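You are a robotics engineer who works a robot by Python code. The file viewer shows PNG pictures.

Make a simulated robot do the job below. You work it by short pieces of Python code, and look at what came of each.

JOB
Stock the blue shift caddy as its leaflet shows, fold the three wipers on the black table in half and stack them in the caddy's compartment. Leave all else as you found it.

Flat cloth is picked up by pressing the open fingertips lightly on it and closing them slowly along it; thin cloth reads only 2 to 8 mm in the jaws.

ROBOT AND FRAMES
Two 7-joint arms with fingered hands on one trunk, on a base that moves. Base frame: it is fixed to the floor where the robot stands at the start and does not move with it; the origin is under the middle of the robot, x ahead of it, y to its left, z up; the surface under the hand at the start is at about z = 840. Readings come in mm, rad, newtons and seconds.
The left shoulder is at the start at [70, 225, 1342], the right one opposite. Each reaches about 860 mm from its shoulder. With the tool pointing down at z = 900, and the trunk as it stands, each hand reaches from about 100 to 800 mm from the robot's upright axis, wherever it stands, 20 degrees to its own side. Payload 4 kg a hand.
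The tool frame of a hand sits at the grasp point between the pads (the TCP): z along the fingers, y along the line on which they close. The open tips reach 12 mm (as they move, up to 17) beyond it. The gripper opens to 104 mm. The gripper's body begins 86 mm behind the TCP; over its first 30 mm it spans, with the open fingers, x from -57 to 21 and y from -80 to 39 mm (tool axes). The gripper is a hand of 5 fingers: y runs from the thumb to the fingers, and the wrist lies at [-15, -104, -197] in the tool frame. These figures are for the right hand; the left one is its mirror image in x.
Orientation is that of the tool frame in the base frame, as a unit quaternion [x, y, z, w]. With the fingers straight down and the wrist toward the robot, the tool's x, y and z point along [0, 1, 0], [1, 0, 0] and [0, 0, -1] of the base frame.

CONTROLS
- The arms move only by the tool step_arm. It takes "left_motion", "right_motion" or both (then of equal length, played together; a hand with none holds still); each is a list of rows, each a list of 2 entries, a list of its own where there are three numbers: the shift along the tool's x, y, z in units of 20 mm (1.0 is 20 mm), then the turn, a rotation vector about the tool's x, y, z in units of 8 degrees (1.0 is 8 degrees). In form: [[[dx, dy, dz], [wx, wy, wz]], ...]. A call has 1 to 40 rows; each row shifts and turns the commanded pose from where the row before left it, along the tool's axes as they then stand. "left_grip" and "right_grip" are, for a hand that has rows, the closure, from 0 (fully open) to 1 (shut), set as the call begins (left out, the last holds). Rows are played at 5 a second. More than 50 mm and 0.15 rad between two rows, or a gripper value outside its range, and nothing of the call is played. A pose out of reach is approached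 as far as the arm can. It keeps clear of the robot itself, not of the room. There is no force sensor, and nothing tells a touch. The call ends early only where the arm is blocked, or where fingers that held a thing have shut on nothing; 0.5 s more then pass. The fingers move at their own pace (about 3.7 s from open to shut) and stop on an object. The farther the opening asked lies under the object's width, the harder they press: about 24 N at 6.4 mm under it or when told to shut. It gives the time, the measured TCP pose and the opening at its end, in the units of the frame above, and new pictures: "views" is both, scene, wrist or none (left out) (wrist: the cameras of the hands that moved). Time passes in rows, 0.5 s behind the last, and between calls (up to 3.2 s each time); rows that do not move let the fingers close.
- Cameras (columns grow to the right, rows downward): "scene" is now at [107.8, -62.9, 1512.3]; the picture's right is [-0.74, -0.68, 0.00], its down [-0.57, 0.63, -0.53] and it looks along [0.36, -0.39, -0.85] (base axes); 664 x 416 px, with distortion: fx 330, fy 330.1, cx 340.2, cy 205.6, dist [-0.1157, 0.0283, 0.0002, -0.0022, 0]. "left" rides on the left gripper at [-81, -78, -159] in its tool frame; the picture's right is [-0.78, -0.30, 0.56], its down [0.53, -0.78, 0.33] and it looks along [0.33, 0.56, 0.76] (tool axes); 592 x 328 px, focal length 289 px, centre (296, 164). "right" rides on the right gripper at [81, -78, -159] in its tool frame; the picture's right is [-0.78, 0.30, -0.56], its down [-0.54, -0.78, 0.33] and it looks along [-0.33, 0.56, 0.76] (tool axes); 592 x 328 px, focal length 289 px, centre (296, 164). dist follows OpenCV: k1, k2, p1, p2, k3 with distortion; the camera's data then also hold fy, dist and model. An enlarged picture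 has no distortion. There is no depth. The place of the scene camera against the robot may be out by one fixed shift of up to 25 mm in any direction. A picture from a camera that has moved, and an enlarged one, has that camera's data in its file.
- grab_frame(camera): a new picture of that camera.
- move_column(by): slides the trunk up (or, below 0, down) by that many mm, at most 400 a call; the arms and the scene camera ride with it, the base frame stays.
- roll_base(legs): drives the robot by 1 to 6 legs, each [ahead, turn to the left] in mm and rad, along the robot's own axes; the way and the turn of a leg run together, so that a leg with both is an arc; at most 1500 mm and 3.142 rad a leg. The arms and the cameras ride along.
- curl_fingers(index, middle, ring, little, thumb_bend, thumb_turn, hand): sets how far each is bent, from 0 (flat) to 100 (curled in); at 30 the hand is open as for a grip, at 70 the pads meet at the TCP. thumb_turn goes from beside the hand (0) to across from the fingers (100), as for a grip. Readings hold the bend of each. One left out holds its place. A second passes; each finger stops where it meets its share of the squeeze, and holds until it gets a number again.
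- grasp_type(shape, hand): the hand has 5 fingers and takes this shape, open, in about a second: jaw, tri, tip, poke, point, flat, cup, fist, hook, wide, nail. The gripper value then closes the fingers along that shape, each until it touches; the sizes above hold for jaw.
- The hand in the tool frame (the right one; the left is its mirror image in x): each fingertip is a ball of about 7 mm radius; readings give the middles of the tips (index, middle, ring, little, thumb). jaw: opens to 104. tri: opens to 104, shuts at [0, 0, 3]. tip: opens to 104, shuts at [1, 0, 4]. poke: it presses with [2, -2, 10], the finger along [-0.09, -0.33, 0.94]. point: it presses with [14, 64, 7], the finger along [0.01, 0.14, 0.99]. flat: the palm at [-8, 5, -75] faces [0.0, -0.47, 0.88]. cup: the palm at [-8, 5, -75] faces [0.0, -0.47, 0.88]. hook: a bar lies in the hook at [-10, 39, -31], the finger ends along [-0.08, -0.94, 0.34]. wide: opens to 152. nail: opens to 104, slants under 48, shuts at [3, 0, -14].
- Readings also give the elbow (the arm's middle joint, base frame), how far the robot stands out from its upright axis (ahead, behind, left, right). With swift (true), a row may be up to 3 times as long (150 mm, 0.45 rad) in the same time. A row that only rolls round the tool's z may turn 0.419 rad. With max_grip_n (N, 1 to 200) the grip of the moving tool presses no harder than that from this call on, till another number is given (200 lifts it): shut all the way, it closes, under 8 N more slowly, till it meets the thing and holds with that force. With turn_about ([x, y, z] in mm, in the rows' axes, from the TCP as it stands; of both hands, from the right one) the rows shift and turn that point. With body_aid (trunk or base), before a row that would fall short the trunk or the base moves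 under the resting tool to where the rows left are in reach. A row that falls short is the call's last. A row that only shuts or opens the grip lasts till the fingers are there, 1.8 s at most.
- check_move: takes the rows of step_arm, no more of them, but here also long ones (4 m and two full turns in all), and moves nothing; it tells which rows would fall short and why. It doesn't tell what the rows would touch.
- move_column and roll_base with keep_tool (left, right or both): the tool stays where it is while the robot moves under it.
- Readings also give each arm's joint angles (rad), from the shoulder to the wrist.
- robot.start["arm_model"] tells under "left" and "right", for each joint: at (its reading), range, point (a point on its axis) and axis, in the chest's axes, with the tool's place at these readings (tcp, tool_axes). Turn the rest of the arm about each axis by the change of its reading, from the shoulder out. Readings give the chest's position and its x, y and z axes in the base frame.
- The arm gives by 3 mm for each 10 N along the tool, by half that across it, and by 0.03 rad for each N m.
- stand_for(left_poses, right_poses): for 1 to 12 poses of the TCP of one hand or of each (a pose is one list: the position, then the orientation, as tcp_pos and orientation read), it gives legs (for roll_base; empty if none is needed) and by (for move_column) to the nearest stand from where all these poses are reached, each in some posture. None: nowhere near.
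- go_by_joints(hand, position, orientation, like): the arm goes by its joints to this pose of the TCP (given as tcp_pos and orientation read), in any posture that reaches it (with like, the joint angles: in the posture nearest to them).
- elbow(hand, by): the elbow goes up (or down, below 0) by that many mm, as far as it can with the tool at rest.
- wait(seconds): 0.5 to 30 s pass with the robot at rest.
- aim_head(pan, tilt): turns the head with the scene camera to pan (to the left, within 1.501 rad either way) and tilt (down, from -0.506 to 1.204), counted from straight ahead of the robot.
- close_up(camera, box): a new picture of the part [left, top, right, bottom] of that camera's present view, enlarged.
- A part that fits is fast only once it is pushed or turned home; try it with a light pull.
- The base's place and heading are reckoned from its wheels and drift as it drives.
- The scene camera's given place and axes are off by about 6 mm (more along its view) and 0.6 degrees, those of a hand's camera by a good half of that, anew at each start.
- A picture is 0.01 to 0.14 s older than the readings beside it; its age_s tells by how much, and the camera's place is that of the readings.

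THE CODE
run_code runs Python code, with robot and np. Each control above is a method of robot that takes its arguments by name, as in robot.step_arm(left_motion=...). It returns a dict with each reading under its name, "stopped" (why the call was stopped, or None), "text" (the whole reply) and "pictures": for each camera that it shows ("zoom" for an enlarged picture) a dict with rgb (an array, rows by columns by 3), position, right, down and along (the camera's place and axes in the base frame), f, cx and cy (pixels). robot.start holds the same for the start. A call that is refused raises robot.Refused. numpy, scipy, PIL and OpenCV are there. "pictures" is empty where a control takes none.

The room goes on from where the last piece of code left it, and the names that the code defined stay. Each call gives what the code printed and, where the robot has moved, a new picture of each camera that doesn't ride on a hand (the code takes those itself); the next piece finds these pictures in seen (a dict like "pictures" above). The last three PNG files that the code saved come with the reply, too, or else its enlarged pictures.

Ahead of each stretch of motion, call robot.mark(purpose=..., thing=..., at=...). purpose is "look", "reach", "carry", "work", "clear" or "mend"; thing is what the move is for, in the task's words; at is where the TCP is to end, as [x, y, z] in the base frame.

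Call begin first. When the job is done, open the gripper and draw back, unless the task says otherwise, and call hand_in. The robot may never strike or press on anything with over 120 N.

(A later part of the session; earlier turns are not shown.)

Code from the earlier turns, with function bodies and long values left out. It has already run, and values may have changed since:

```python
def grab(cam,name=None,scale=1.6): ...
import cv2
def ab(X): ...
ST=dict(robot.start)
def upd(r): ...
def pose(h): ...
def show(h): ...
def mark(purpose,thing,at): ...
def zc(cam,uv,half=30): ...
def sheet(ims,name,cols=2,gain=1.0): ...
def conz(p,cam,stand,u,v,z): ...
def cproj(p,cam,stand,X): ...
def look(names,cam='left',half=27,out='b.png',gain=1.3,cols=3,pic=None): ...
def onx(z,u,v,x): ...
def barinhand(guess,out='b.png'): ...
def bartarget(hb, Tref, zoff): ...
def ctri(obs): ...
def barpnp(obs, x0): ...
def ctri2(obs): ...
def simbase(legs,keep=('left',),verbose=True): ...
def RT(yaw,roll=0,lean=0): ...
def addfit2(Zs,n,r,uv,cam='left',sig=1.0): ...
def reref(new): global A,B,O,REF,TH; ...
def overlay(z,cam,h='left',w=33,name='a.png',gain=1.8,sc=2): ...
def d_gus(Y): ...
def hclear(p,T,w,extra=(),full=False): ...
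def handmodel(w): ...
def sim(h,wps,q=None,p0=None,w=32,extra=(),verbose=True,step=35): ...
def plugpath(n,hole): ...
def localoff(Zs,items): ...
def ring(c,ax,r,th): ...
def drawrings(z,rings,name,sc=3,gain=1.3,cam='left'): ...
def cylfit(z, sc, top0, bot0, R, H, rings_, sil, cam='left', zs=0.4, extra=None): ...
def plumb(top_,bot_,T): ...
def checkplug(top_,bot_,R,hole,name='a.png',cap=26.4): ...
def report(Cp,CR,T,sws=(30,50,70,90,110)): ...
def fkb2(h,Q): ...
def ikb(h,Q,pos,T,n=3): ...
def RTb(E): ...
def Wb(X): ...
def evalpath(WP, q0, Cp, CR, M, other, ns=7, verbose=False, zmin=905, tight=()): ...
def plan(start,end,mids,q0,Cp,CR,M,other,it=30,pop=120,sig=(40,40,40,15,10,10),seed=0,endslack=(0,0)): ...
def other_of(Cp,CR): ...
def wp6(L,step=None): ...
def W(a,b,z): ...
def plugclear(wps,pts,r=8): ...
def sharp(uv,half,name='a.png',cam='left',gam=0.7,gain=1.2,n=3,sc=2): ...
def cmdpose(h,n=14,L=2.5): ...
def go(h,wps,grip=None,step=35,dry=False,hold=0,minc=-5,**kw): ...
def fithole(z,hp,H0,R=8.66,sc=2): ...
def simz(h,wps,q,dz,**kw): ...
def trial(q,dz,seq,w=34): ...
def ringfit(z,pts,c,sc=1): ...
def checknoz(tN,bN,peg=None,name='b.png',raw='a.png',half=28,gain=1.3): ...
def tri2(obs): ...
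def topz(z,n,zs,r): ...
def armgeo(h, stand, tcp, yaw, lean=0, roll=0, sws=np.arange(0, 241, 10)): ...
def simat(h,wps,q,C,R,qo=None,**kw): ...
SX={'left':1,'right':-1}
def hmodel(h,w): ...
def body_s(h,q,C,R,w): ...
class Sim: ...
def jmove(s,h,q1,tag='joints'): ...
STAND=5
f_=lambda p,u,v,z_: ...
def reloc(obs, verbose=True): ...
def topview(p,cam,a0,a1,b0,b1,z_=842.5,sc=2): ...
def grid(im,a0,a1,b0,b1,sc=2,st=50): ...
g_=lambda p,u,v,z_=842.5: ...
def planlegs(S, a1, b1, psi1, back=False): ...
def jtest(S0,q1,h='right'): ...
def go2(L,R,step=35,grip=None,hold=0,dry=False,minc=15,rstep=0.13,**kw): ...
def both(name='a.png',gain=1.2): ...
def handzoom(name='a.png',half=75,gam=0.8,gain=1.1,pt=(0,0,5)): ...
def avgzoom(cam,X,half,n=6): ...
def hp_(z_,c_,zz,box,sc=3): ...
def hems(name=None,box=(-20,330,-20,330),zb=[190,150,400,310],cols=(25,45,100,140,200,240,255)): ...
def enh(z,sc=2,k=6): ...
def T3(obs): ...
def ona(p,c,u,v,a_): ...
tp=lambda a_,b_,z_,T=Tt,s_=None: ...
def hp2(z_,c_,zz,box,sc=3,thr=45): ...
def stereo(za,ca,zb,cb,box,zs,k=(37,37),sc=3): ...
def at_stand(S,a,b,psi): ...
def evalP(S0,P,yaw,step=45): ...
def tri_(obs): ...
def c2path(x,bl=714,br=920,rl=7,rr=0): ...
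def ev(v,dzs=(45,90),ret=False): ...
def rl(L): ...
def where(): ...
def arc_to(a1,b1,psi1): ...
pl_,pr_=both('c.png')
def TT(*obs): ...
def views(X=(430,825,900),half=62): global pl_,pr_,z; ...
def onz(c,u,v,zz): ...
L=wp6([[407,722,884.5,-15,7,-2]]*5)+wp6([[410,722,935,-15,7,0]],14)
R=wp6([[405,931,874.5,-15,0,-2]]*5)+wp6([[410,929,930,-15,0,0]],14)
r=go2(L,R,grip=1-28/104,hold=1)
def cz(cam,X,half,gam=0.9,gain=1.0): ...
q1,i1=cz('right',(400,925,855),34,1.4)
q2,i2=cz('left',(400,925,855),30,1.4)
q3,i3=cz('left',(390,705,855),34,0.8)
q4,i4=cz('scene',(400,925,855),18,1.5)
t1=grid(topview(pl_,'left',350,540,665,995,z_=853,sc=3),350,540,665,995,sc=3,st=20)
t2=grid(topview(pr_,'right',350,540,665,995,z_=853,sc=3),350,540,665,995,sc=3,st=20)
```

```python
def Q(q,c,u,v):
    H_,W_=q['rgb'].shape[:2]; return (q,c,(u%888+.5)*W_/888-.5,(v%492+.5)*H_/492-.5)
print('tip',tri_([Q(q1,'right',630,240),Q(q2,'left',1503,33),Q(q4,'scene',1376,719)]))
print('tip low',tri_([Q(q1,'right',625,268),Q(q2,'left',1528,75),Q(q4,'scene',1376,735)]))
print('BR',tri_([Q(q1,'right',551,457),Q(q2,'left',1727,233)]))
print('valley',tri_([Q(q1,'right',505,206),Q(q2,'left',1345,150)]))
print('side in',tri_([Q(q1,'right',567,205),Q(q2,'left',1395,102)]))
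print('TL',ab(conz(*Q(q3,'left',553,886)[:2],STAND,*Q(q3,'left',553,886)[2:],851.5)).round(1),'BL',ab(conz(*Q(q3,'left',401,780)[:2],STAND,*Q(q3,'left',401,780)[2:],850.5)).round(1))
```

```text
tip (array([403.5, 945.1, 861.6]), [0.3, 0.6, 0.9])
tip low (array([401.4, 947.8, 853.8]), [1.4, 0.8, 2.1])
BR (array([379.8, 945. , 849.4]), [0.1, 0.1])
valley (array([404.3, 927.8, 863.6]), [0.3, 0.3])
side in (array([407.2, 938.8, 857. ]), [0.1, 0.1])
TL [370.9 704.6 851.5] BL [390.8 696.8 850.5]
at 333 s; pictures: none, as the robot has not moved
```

```python
S=Sim()
Lr=wp6([[420,690,1000,-15,7,0],[420,520,1060,-14,7,0],[400,380,1060,-12,6,2]]); Rr=wp6([[420,897,1000,-15,0,0],[420,730,1060,-14,0,0],[385,590,1100,-12,-2,2]])
S.arms(Lr,Rr)
S.base([[-290,0]])
S.arms(wp6([[60,310,900,-4,5,1],[58,310,851,-4,5,1],[110,310,1000,-4,6,2],[125,310,1135,-4,7,3]]),wp6([[46,517,900,-4,-2,1],[44,517,851,-4,-2,1],[96,517,1000,-4,-1,2],[110,517,1135,-4,0,3]]))
S.base([[290,0]])
S.arms(*c2path((-26,-17,-15,-13,15,-2),bl=722,br=928))
```

```text
arms0 | stand [-165.0, 543.0, 1435.0] -12 err 0
    l [420, 690, 1000] y-15 leaf/wall/oth/body/lim/sv/q6 [107, 118, 29, 207, 53, 31, 75] sw 86 [1.14, 0.25, -1.7, 1.31, 0.55, -0.95, 1.46]
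    r [420, 897, 1000] y-15 leaf/wall/oth/body/lim/sv/q6 [74, 57, 29, 281, 49, 21, 105] sw 114 [1.4, 0.59, -2.07, 1.33, 0.75, -0.65, 1.41]
arms1 | stand [-165.0, 543.0, 1435.0] -12 err 0
    l [420, 520, 1060] y-14 leaf/wall/oth/body/lim/sv/q6 [142, 118, 29, 234, 70, 35, 73] sw 93 [1.24, 0.77, -1.7, 1.78, 0.62, -0.93, 1.39]
    r [420, 730, 1060] y-14 leaf/wall/oth/body/lim/sv/q6 [121, 61, 29, 260, 50, 26, 70] sw 106 [1.47, 0.34, -1.99, 1.5, 0.77, -1.0, 1.59]
arms2 | stand [-165.0, 543.0, 1435.0] -12 err 0
    l [400, 380, 1060] y-12 leaf/wall/oth/body/lim/sv/q6 [194, 121, 26, 267, 56, 29, 79] sw 101 [1.21, 1.16, -1.74, 1.95, 0.54, -0.75, 1.33]
    r [385, 590, 1100] y-12 leaf/wall/oth/body/lim/sv/q6 [165, 128, 26, 233, 50, 36, 47] sw 102 [1.49, 0.1, -1.92, 1.58, 0.76, -1.23, 1.77]
leg | stand [-448.0, 481.0, 1435.0] -12 err 0
    l [117, 318, 1060] y-12 leaf/wall/oth/body/lim/sv/q6 [235, 164, 31, 279, 56, 29, 95] sw 101 [1.21, 1.16, -1.74, 1.95, 0.54, -0.75, 1.33]
    r [102, 528, 1100] y-12 leaf/wall/oth/body/lim/sv/q6 [33, 183, 31, 233, 50, 41, 47] sw 102 [1.49, 0.1, -1.92, 1.58, 0.76, -1.23, 1.77]
arms0 | stand [-448.0, 481.0, 1435.0] -12 err 0
    l [60, 310, 900] y-4 leaf/wall/oth/body/lim/sv/q6 [275, 428, 13, 228, 57, 29, 93] sw 105 [0.8, 0.98, -1.72, 1.73, 0.01, -0.77, 1.82]
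    r [46, 517, 900] y-4 leaf/wall/oth/body/lim/sv/q6 [51, 262, 13, 193, 42, 37, 49] sw 100 [1.12, 0.02, -2.14, 1.31, 0.38, -0.97, 1.9]
arms1 | stand [-448.0, 481.0, 1435.0] -12 err 0
    l [58, 310, 851] y-4 leaf/wall/oth/body/lim/sv/q6 [263, 481, 13, 226, 84, 32, 95] sw 106 [0.71, 0.89, -1.71, 1.56, -0.1, -0.7, 1.9]
    r [44, 517, 851] y-4 leaf/wall/oth/body/lim/sv/q6 [49, 299, 13, 173, 36, 34, 76] sw 100 [1.01, -0.04, -2.17, 1.12, 0.32, -0.87, 1.92]
arms2 | stand [-448.0, 481.0, 1435.0] -12 err 0
    l [110, 310, 1000] y-4 leaf/wall/oth/body/lim/sv/q6 [266, 431, 13, 231, 64, 32, 90] sw 103 [1.05, 1.09, -1.73, 1.87, 0.31, -0.8, 1.6]
    r [96, 517, 1000] y-4 leaf/wall/oth/body/lim/sv/q6 [50, 282, 13, 181, 38, 35, 68] sw 104 [1.33, 0.03, -2.05, 1.41, 0.59, -1.02, 1.76]
arms3 | stand [-448.0, 481.0, 1435.0] -12 err 0
    l [125, 310, 1135] y-4 leaf/wall/oth/body/lim/sv/q6 [289, 416, 13, 268, 45, 32, 76] sw 96 [1.32, 1.23, -1.66, 2.07, 0.68, -0.94, 1.35]
    r [110, 517, 1135] y-4 leaf/wall/oth/body/lim/sv/q6 [56, 263, 13, 225, 45, 37, 53] sw 105 [1.58, 0.09, -1.92, 1.59, 0.83, -1.17, 1.64]
leg | stand [-165.0, 543.0, 1435.0] -12 err 0
    l [408, 373, 1135] y-4 leaf/wall/oth/body/lim/sv/q6 [279, 133, 14, 276, 45, 33, 76] sw 96 [1.32, 1.23, -1.66, 2.07, 0.68, -0.94, 1.35]
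    r [393, 580, 1135] y-4 leaf/wall/oth/body/lim/sv/q6 [62, 149, 14, 235, 49, 39, 53] sw 105 [1.58, 0.09, -1.92, 1.59, 0.83, -1.17, 1.64]
arms0 | stand [-165.0, 543.0, 1435.0] -12 err 0
    l [400, 602, 1110] y-20 leaf/wall/oth/body/lim/sv/q6 [204, 127, 13, 270, 46, 34, 60] sw 90 [1.38, 0.53, -1.65, 1.62, 1.07, -1.1, 1.14]
    r [400, 808, 1110] y-20 leaf/wall/oth/body/lim/sv/q6 [190, 75, 13, 239, 53, 34, 54] sw 106 [1.59, 0.51, -1.94, 1.49, 1.19, -1.05, 1.28]
arms1 | stand [-165.0, 543.0, 1435.0] -12 err 0
    l [392, 722, 1098] y-26 leaf/wall/oth/body/lim/sv/q6 [192, 128, 38, 245, 59, 33, 60] sw 88 [1.36, 0.19, -1.65, 1.31, 1.1, -1.08, 1.06]
    r [392, 928, 1098] y-26 leaf/wall/oth/body/lim/sv/q6 [193, 30, 38, 283, 61, 31, 66] sw 108 [1.57, 0.71, -1.96, 1.41, 1.23, -0.97, 1.12]
arms2 | stand [-165.0, 543.0, 1435.0] -12 err 0
    l [390, 722, 1050] y-26 leaf/wall/oth/body/lim/sv/q6 [185, 133, 50, 238, 56, 31, 64] sw 88 [1.28, 0.16, -1.68, 1.24, 1.04, -1.0, 1.06]
    r [390, 928, 1050] y-26 leaf/wall/oth/body/lim/sv/q6 [172, 32, 50, 298, 58, 29, 76] sw 109 [1.49, 0.67, -1.98, 1.35, 1.18, -0.89, 1.16]
arms3 | stand [-165.0, 543.0, 1435.0] -12 err 0
    l [500, 722, 938] y-17 leaf/wall/oth/body/lim/sv/q6 [117, 47, 34, 193, 40, 22, 75] sw 85 [1.0, 0.0, -1.71, 0.71, 0.14, -0.54, 1.63]
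    r [500, 928, 938] y-17 leaf/wall/oth/body/lim/sv/q6 [56, 43, 34, 250, 56, 19, 88] sw 107 [1.1, 0.37, -1.89, 0.76, 0.23, -0.42, 1.7]
arms4 | stand [-165.0, 543.0, 1435.0] -12 err 0
    l [460, 722, 920] y-16 leaf/wall/oth/body/lim/sv/q6 [106, 58, 30, 192, 41, 23, 106] sw 85 [1.0, 0.01, -1.73, 0.8, 0.37, -0.64, 1.5]
    r [460, 928, 920] y-16 leaf/wall/oth/body/lim/sv/q6 [57, 65, 30, 254, 56, 17, 127] sw 114 [1.16, 0.43, -2.01, 0.87, 0.53, -0.42, 1.52]
arms5 | stand [-165.0, 543.0, 1435.0] -12 err 0
    l [412, 722, 870] y-15 leaf/wall/oth/body/lim/sv/q6 [75, 92, 28, 174, 35, 19, 106] sw 83 [0.93, -0.06, -1.74, 0.69, 0.53, -0.63, 1.39]
    r [412, 928, 870] y-15 leaf/wall/oth/body/lim/sv/q6 [31, 99, 28, 255, 44, 12, 129] sw 122 [1.13, 0.41, -2.13, 0.83, 0.82, -0.35, 1.34]
at 333 s; pictures: none, as the robot has not moved
```

```python
mark('reach','orange wiper',W(385,575,1110))
Lr=wp6([[420,680,1010,-15,7,0],[420,520,1075,-14,7,0],[400,366,1100,-12,6,2]]); Rr=wp6([[420,887,1010,-15,0,0],[420,728,1080,-14,0,0],[385,575,1110,-12,-2,2]])
r=go2(Lr,Rr,step=42,grip=1-33/104); print(r.get('stopped')); show('right')
S=Sim(); S.base([[-285,0]])
views((440,815,860),50)
```

```text
12 rows; predicted {'left': ([106, 117, 22, 207, 50, 28, 72], 100, [1.29, 1.24, -1.73, 2.01, 0.68, -0.78, 1.22]), 'right': ([73, 58, 22, 232, 46, 22, 45], 102, [1.51, 0.06, -1.91, 1.56, 0.78, -1.25, 1.77])} err 0
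left [400.8, 365.1, 1099.6] w 32.9 sw 100 [1.28, 1.24, -1.72, 2.0, 0.68, -0.77, 1.21] meas-cmd [1.1, 0.6, -0.4] [[-6.8, 23.1, 3.7], [10.2, 24.3, 3.4], [27.2, 24.3, 1.8], [43.1, 26.2, -12.6], [-0.5, -23.9, 2.9]]
right [384.1, 573.2, 1109.7] w 31.7 sw 101 [1.49, 0.06, -1.9, 1.55, 0.78, -1.25, 1.77] meas-cmd [-0.2, 2.0, -0.3] [[6.4, 23.3, 3.8], [-11.2, 24.3, 4.1], [-27.4, 24.1, 1.6], [-43.5, 26.0, -12.4], [-0.4, -24.1, 2.2]]
None
right abz [ 384.1  573.2 1109.7] yaw -12.2 tilt 2.6 w 31.7 q [1.49, 0.06, -1.9, 1.55, 0.78, -1.25, 1.77] ((163, 'thumb'), (161, 'fing'), array([ 176.,  848., 1406.])) chest z 1438.9
leg | stand [-444.0, 482.0, 1439.0] -12 err 0
    l [122, 304, 1099] y-12 leaf/wall/oth/body/lim/sv/q6 [270, 161, 22, 285, 51, 28, 93] sw 100 [1.28, 1.24, -1.72, 2.0, 0.68, -0.77, 1.21]
    r [106, 512, 1110] y-12 leaf/wall/oth/body/lim/sv/q6 [51, 182, 22, 231, 46, 41, 45] sw 101 [1.49, 0.06, -1.9, 1.55, 0.78, -1.25, 1.77]
at 337 s; pictures: scene, c.png, b.png
```

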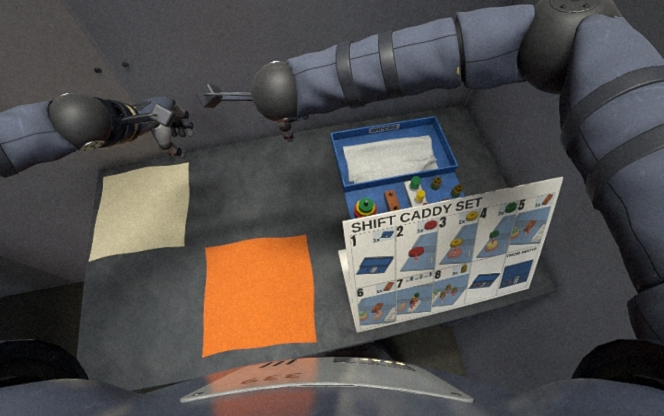

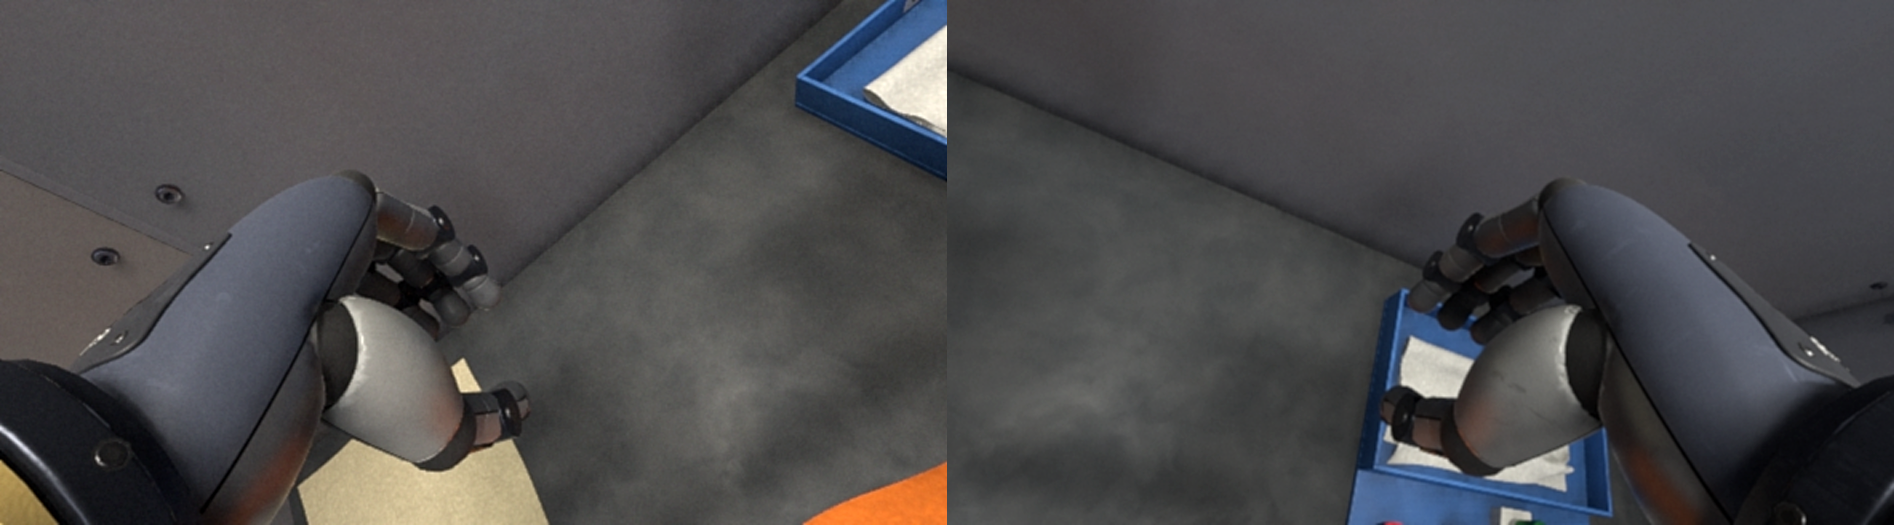

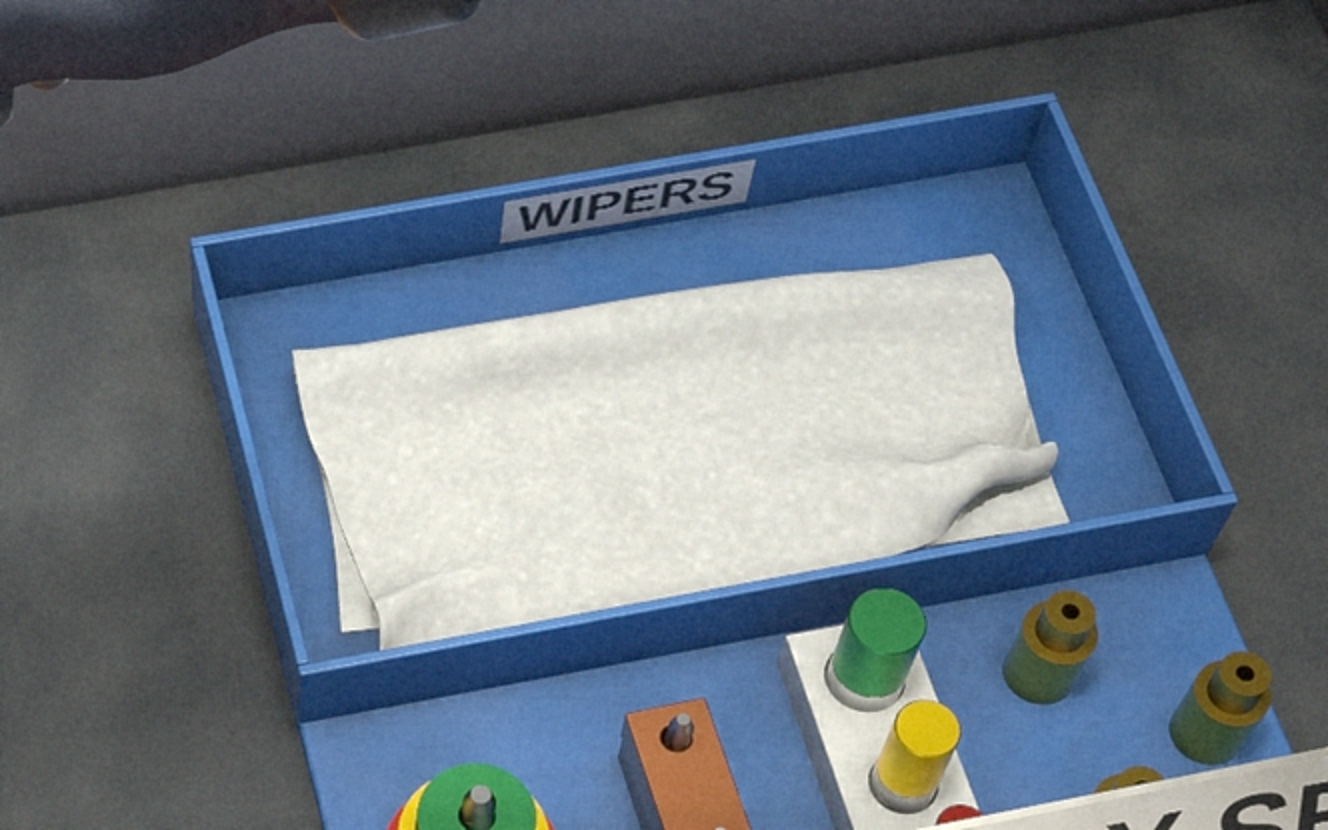

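```python
mark('reach','orange wiper',W(106,512,1110))
r=upd(robot.roll_base(legs=[[-285,0]])); print(r.get('stopped')); where()
Zs=look(['cBL','cBR','lfTL','tFL','bFR','bNR','bFL','oFL','oNL','oNR'],cam='scene',half=20,cols=3)
```

```text
None
stand [-448.4  479.4 1438.9] -12.5
at 339 s; pictures: scene, b.png
```

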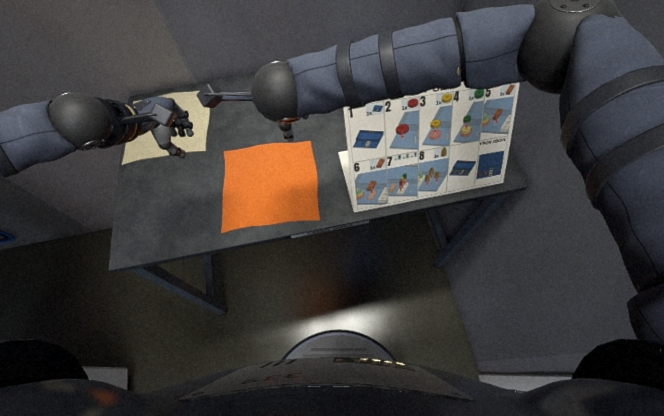

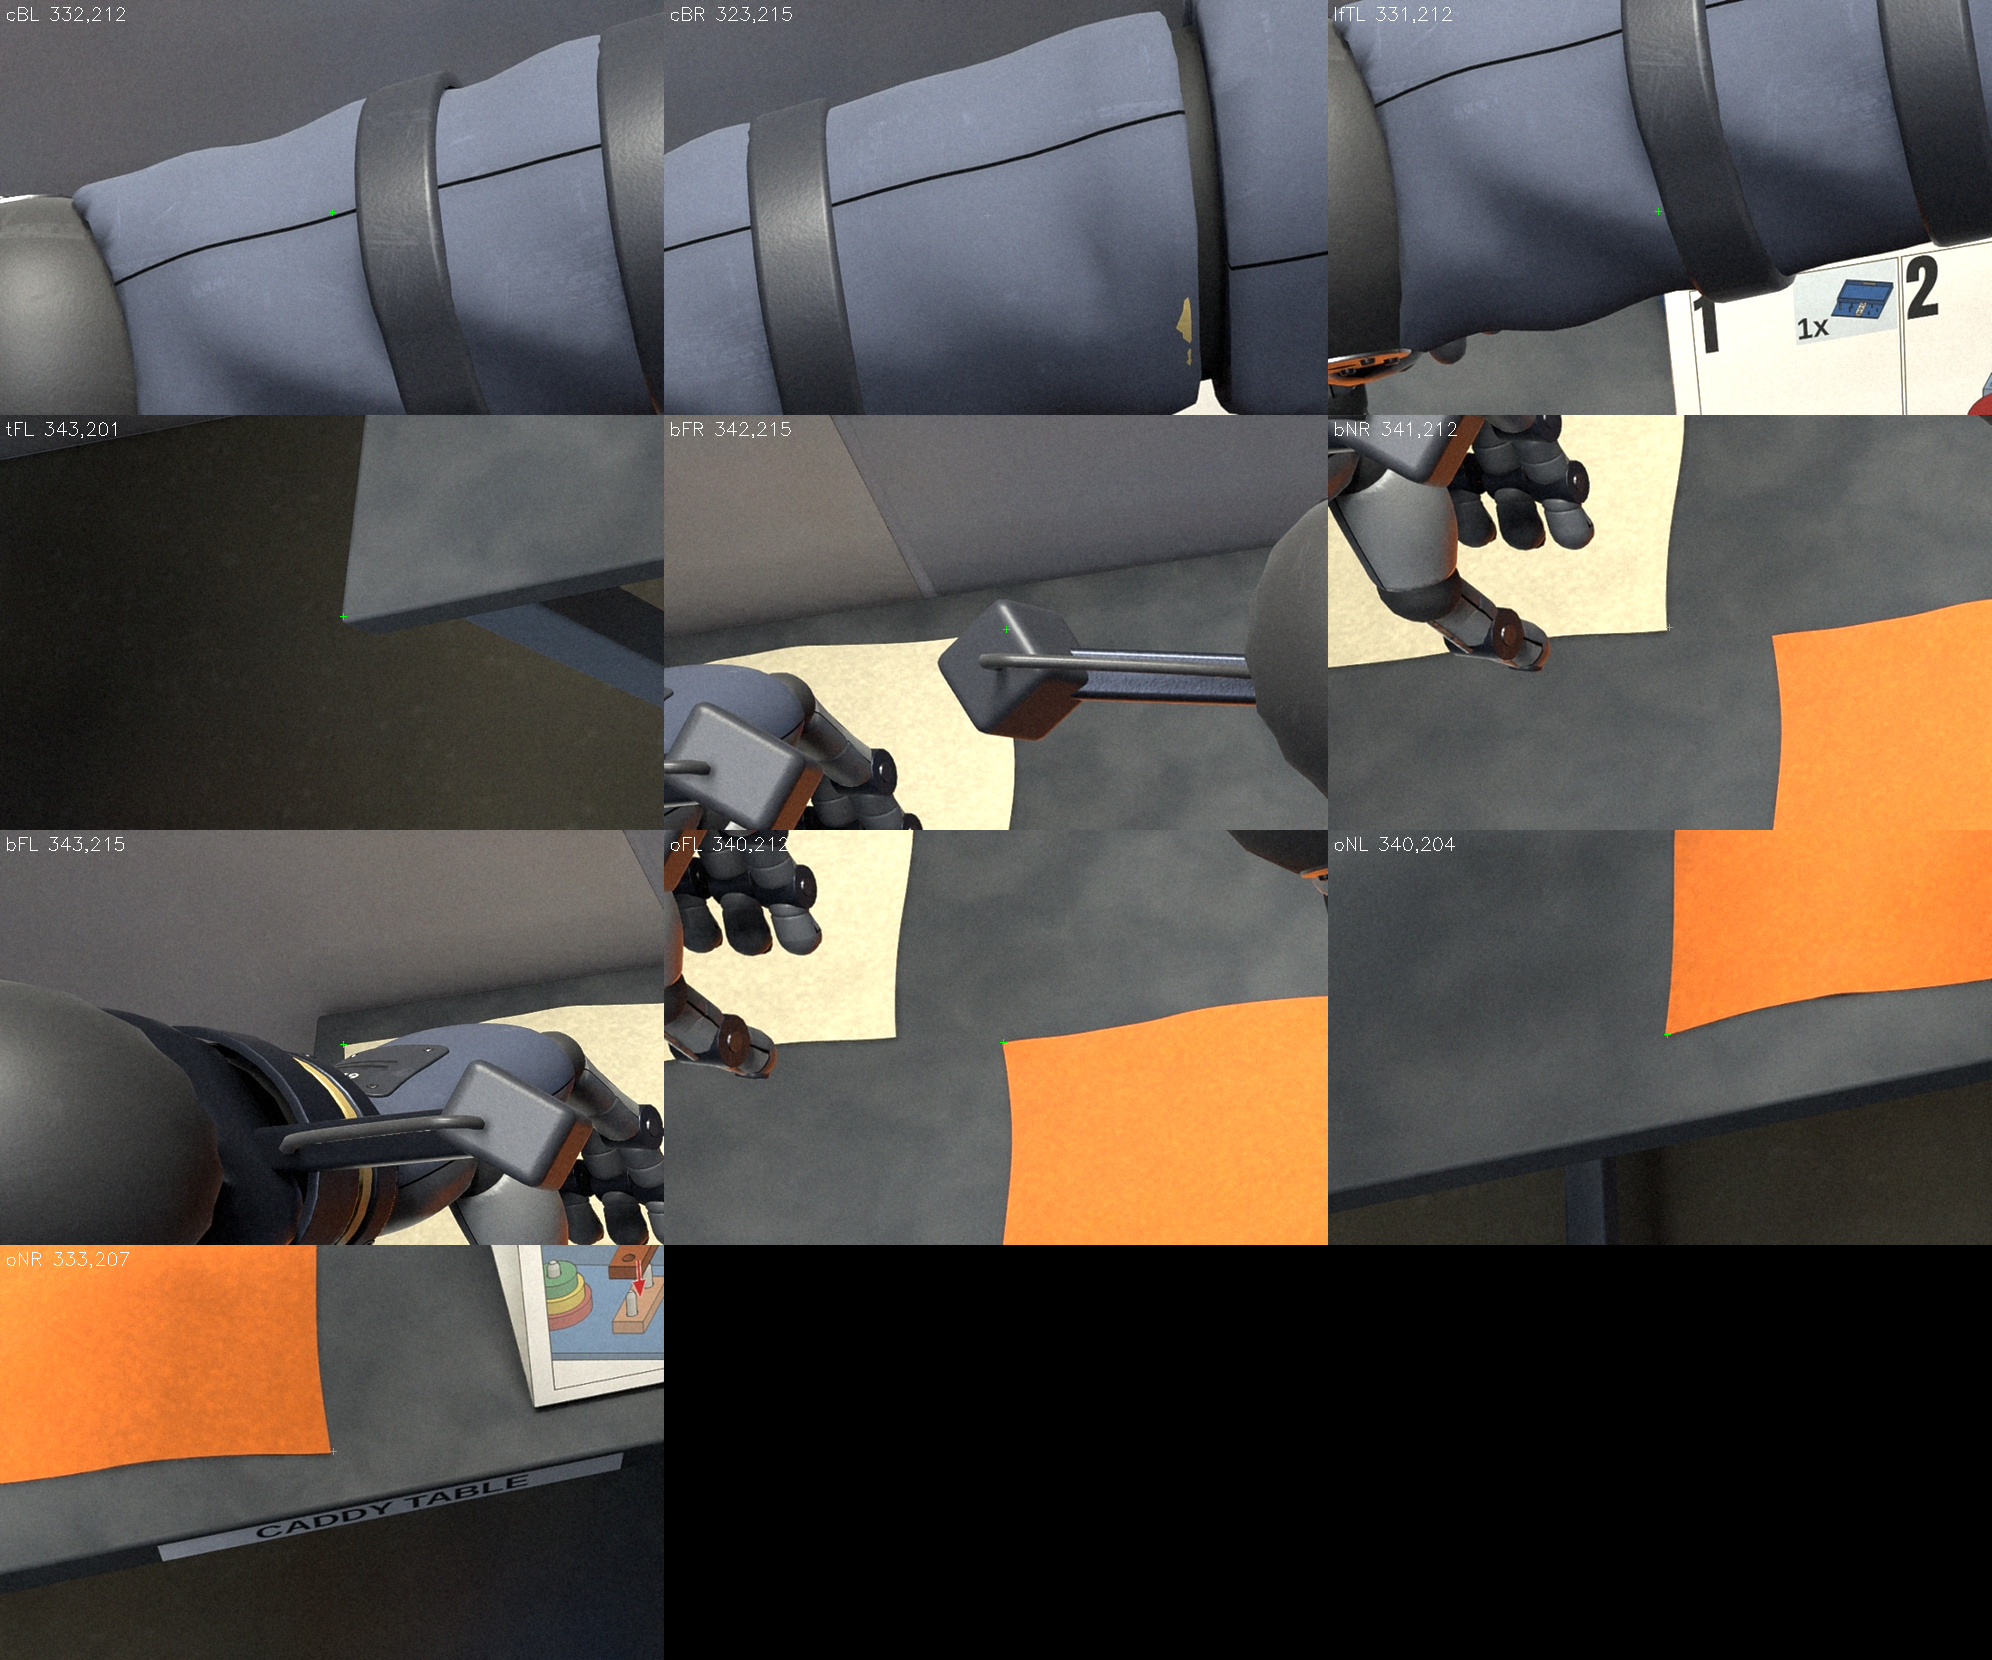

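```python
rl([('tFL',342.5,620),('bNR',1667,630),('bFL',343.5,1045.5),('oFL',1002.5,1043),('oNL',1666,1035),('oNR',330.5,1453)])
where()
CMD={h:cmdpose(h,n=20,L=2.0) for h in SX}
ims=[grid(topview(Zs['oNL'],'scene',0,110,270,380,z_=842,sc=6),0,110,270,380,sc=6,st=10),grid(topview(Zs['oNR'],'scene',0,110,450,560,z_=842,sc=6),0,110,450,560,sc=6,st=10)]
sheet(ims,'a.png',cols=2)
ps=grab('scene'); print([ab(conz(ps,'scene',STAND,480,375,zz)).round() for zz in (0,450,750,900)])
```

```text
reloc [0.5, -0.8, 0.0] res mm [-0.5, -1.1, 0.6, -0.6, -1.1, 0.1, 0.2, 0.3, 0.1, 0.5, 0.7, 0.3]
stand [-447.7  480.  1438.9] -12.5
cmd-meas [-0.18, -0.91, -0.13] [0.03, 0.09, -0.06] res 0.49 20
cmd-meas [-0.7, -1.57, -1.04] [-0.28, -0.24, -0.05] res 0.47 20
[array([-506., 1119.,    0.]), array([-456.,  947.,  450.]), array([-423.,  833.,  750.]), array([-406.,  776.,  900.])]
at 339 s; pictures: scene, a.png
```

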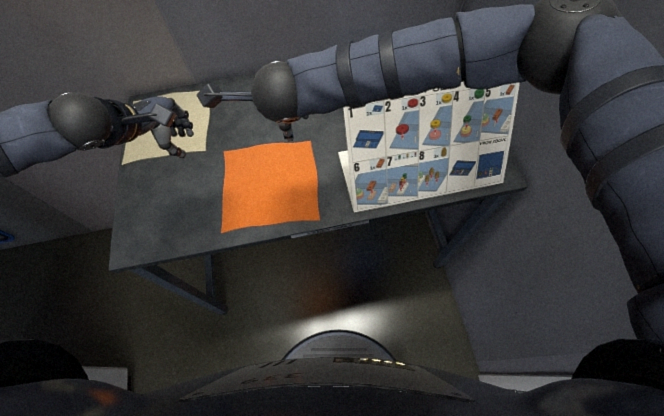

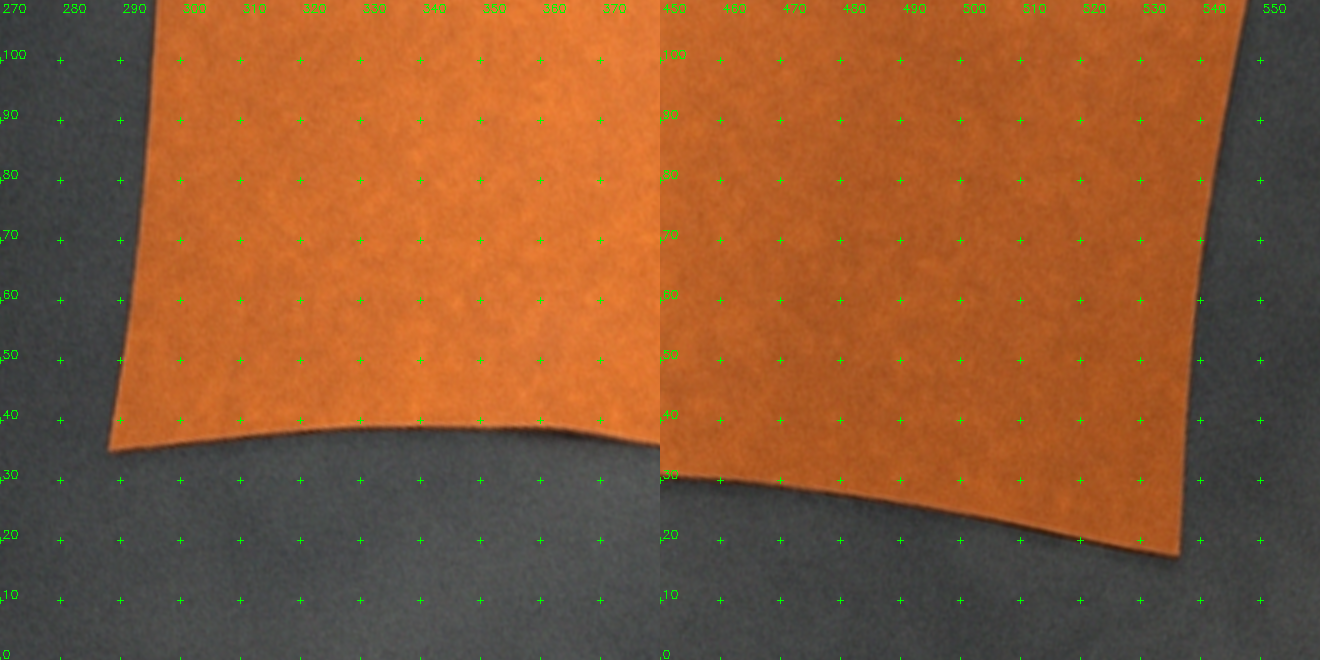

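```python
OL=[-9,4,1]; OR=[-9,-2.5,1]
mark('reach','orange wiper',W(65.5,311.5,857.5))
r=go2(wp6([[72,310,960,-10,5,1]],40)+wp6([[66,311.5,875]+OL],28)+wp6([[65.5,311.5,857.5]+OL],9),wp6([[56,517,960,-10,-2.5,1]],40)+wp6([[49,519,875]+OR],28)+wp6([[48.5,519,857.5]+OR],9),hold=1)
print(r.get('stopped')); show('right')
for h in SX:
    p,T=pose(h); print(h,[ab(p+T@np.array(t)).round(1).tolist() for t in ST[h+'_fingertips']])
handzoom('a.png',half=75,gam=0.9,gain=1.0)
```

```text
11 rows; predicted {'left': ([267, 426, 13, 235, 52, 28, 95], 107, [0.73, 0.89, -1.71, 1.54, -0.08, -0.64, 1.81]), 'right': ([46, 275, 13, 172, 35, 34, 46], 99, [1.01, -0.05, -2.16, 1.11, 0.35, -0.92, 1.97])} err 0
left [65.5, 311.8, 857.5] w 32.9 sw 106 [0.73, 0.89, -1.7, 1.55, -0.07, -0.63, 1.8] meas-cmd [-0.1, -0.3, 0.0] [[-6.8, 23.1, 3.7], [10.2, 24.3, 3.4], [27.2, 24.3, 1.8], [43.1, 26.2, -12.6], [-0.5, -23.9, 2.9]]
right [47.8, 519.0, 858.4] w 31.7 sw 90 [0.95, -0.0, -2.02, 1.12, 0.28, -0.95, 1.87] meas-cmd [-0.7, 0.2, 0.9] [[6.4, 23.3, 3.8], [-11.2, 24.3, 4.1], [-27.4, 24.1, 1.6], [-43.5, 26.0, -12.4], [-0.4, -24.1, 2.2]]
None
right abz [ 47.8 519.  858.4] yaw -8.9 tilt 2.7 w 31.7 q [0.95, -0.0, -2.02, 1.12, 0.28, -0.95, 1.87] ((50, 'palm'), (301, 'upper'), array([-167.,  753., 1238.])) chest z 1438.4
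left [[87.3, 322.4, 854.7], [91.2, 305.9, 853.8], [93.9, 289.0, 854.1], [98.2, 272.6, 867.4], [41.9, 308.7, 854.3]]
right [[71.9, 516.1, 855.2], [70.1, 533.7, 854.1], [67.4, 549.7, 855.9], [66.5, 566.5, 869.1], [24.0, 515.5, 855.9]]
at 342 s; pictures: scene, a.png
```

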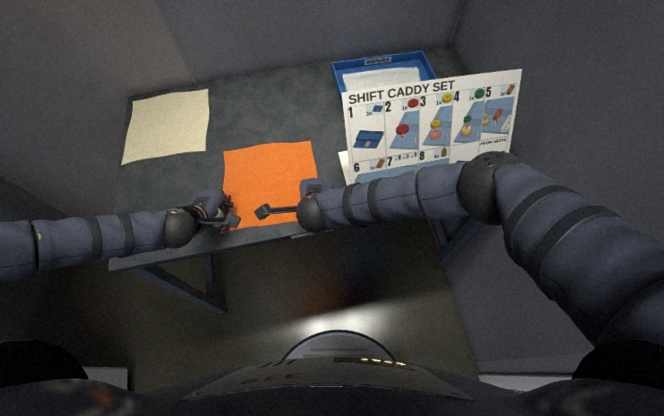

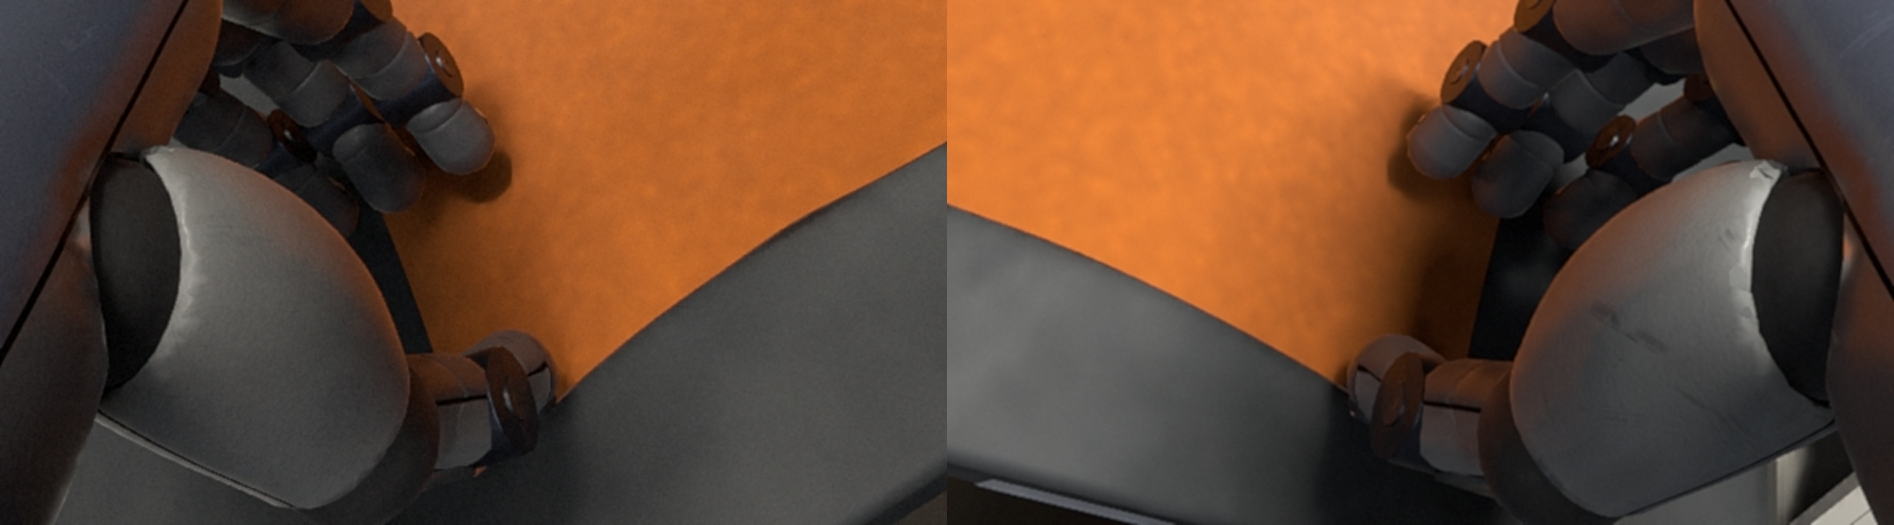

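```python
OL=[-9,3.3,1.6]; OR=[-9,-1.8,2.5]
mark('work','orange wiper',W(66.5,311.5,850.8))
r=go2(wp6([[66.5,311.5,850.7]+OL]),wp6([[51,518.5,850.2]+OR]),grip=1.0,hold=12,max_grip_n=7.5)
print(r.get('stopped'))
handzoom('a.png',half=75,gam=0.9,gain=1.0)
```

```text
13 rows; predicted {'left': ([264, 481, 8, 232, 87, 30, 105], 106, [0.71, 0.87, -1.7, 1.52, -0.11, -0.65, 1.82]), 'right': ([47, 317, 8, 158, 37, 35, 76], 90, [0.92, -0.03, -2.04, 1.07, 0.24, -0.94, 1.89])} err 0
left [65.9, 312.2, 851.9] w 1.3 sw 106 [0.71, 0.87, -1.7, 1.52, -0.1, -0.65, 1.81] meas-cmd [-0.8, -0.5, 1.2] [[-6.1, 0.1, 3.0], [11.3, 2.2, 3.3], [27.3, 0.4, 0.0], [43.9, 1.4, -12.6], [-0.7, -10.0, 1.9]]
right [49.1, 517.0, 852.5] w 0.0 sw 90 [0.92, -0.03, -2.03, 1.08, 0.25, -0.94, 1.88] meas-cmd [-1.3, 2.0, 2.3] [[6.1, -3.3, 1.9], [-10.5, -3.0, 2.4], [-28.4, -0.8, 0.4], [-43.3, 2.4, -12.3], [-1.2, -11.8, 2.3]]
None
at 345 s; pictures: scene, a.png
```

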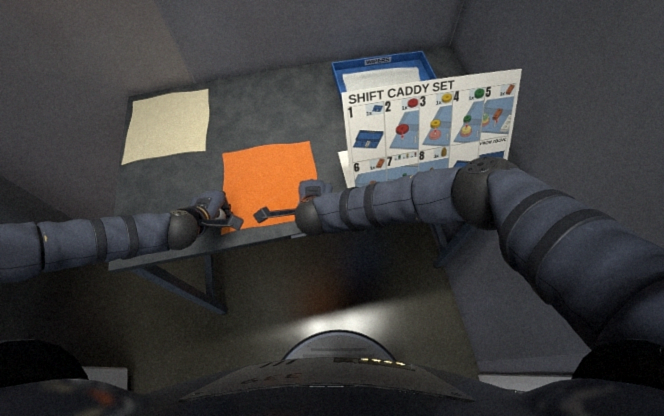

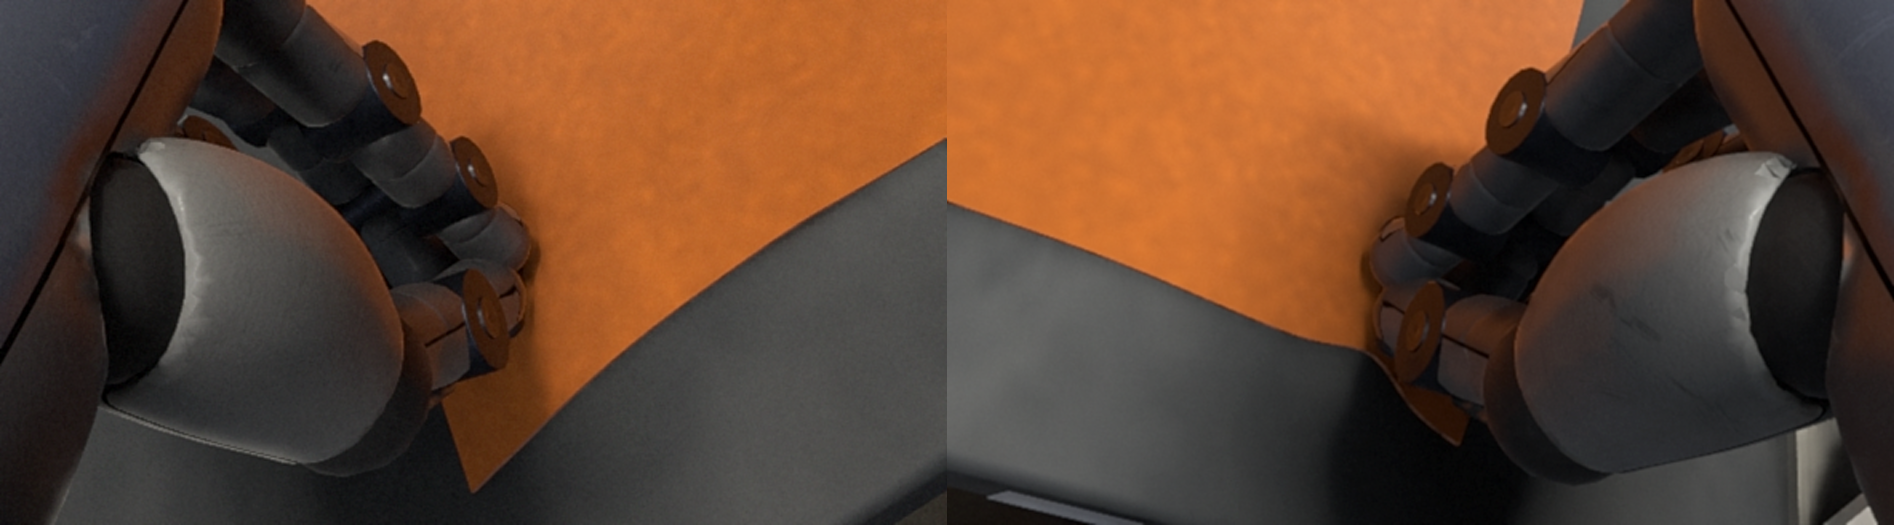

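```python
handzoom('a.png',half=42,gam=0.7,gain=1.1,pt=(0,-10,8))
pl_,pr_=both('c.png',gain=1.0)
sheet([grid(topview(pl_,'left',0,110,270,380,z_=842,sc=6),0,110,270,380,sc=6,st=10),grid(topview(pr_,'right',0,110,450,560,z_=842,sc=6),0,110,450,560,sc=6,st=10)],'b.png',cols=2)
for h in SX:
    p,T=pose(h); print(h,[ab(p+T@np.array(t)).round(1).tolist() for t in ST[h+'_fingertips']],ST[h+'_bend'])
```

```text
left [[65.1, 318.4, 849.2], [70.0, 301.6, 848.0], [70.7, 285.4, 850.4], [74.2, 268.4, 862.1], [56.0, 311.4, 849.8]] [71.0, 71.0, 72.0, 72.0, 67.0, 100.0]
right [[46.9, 510.4, 850.7], [44.6, 526.9, 849.6], [44.0, 545.0, 851.0], [44.3, 560.6, 863.3], [37.4, 516.3, 849.7]] [72.0, 72.0, 72.0, 72.0, 66.0, 100.0]
at 345 s; pictures: a.png, c.png, b.png
```

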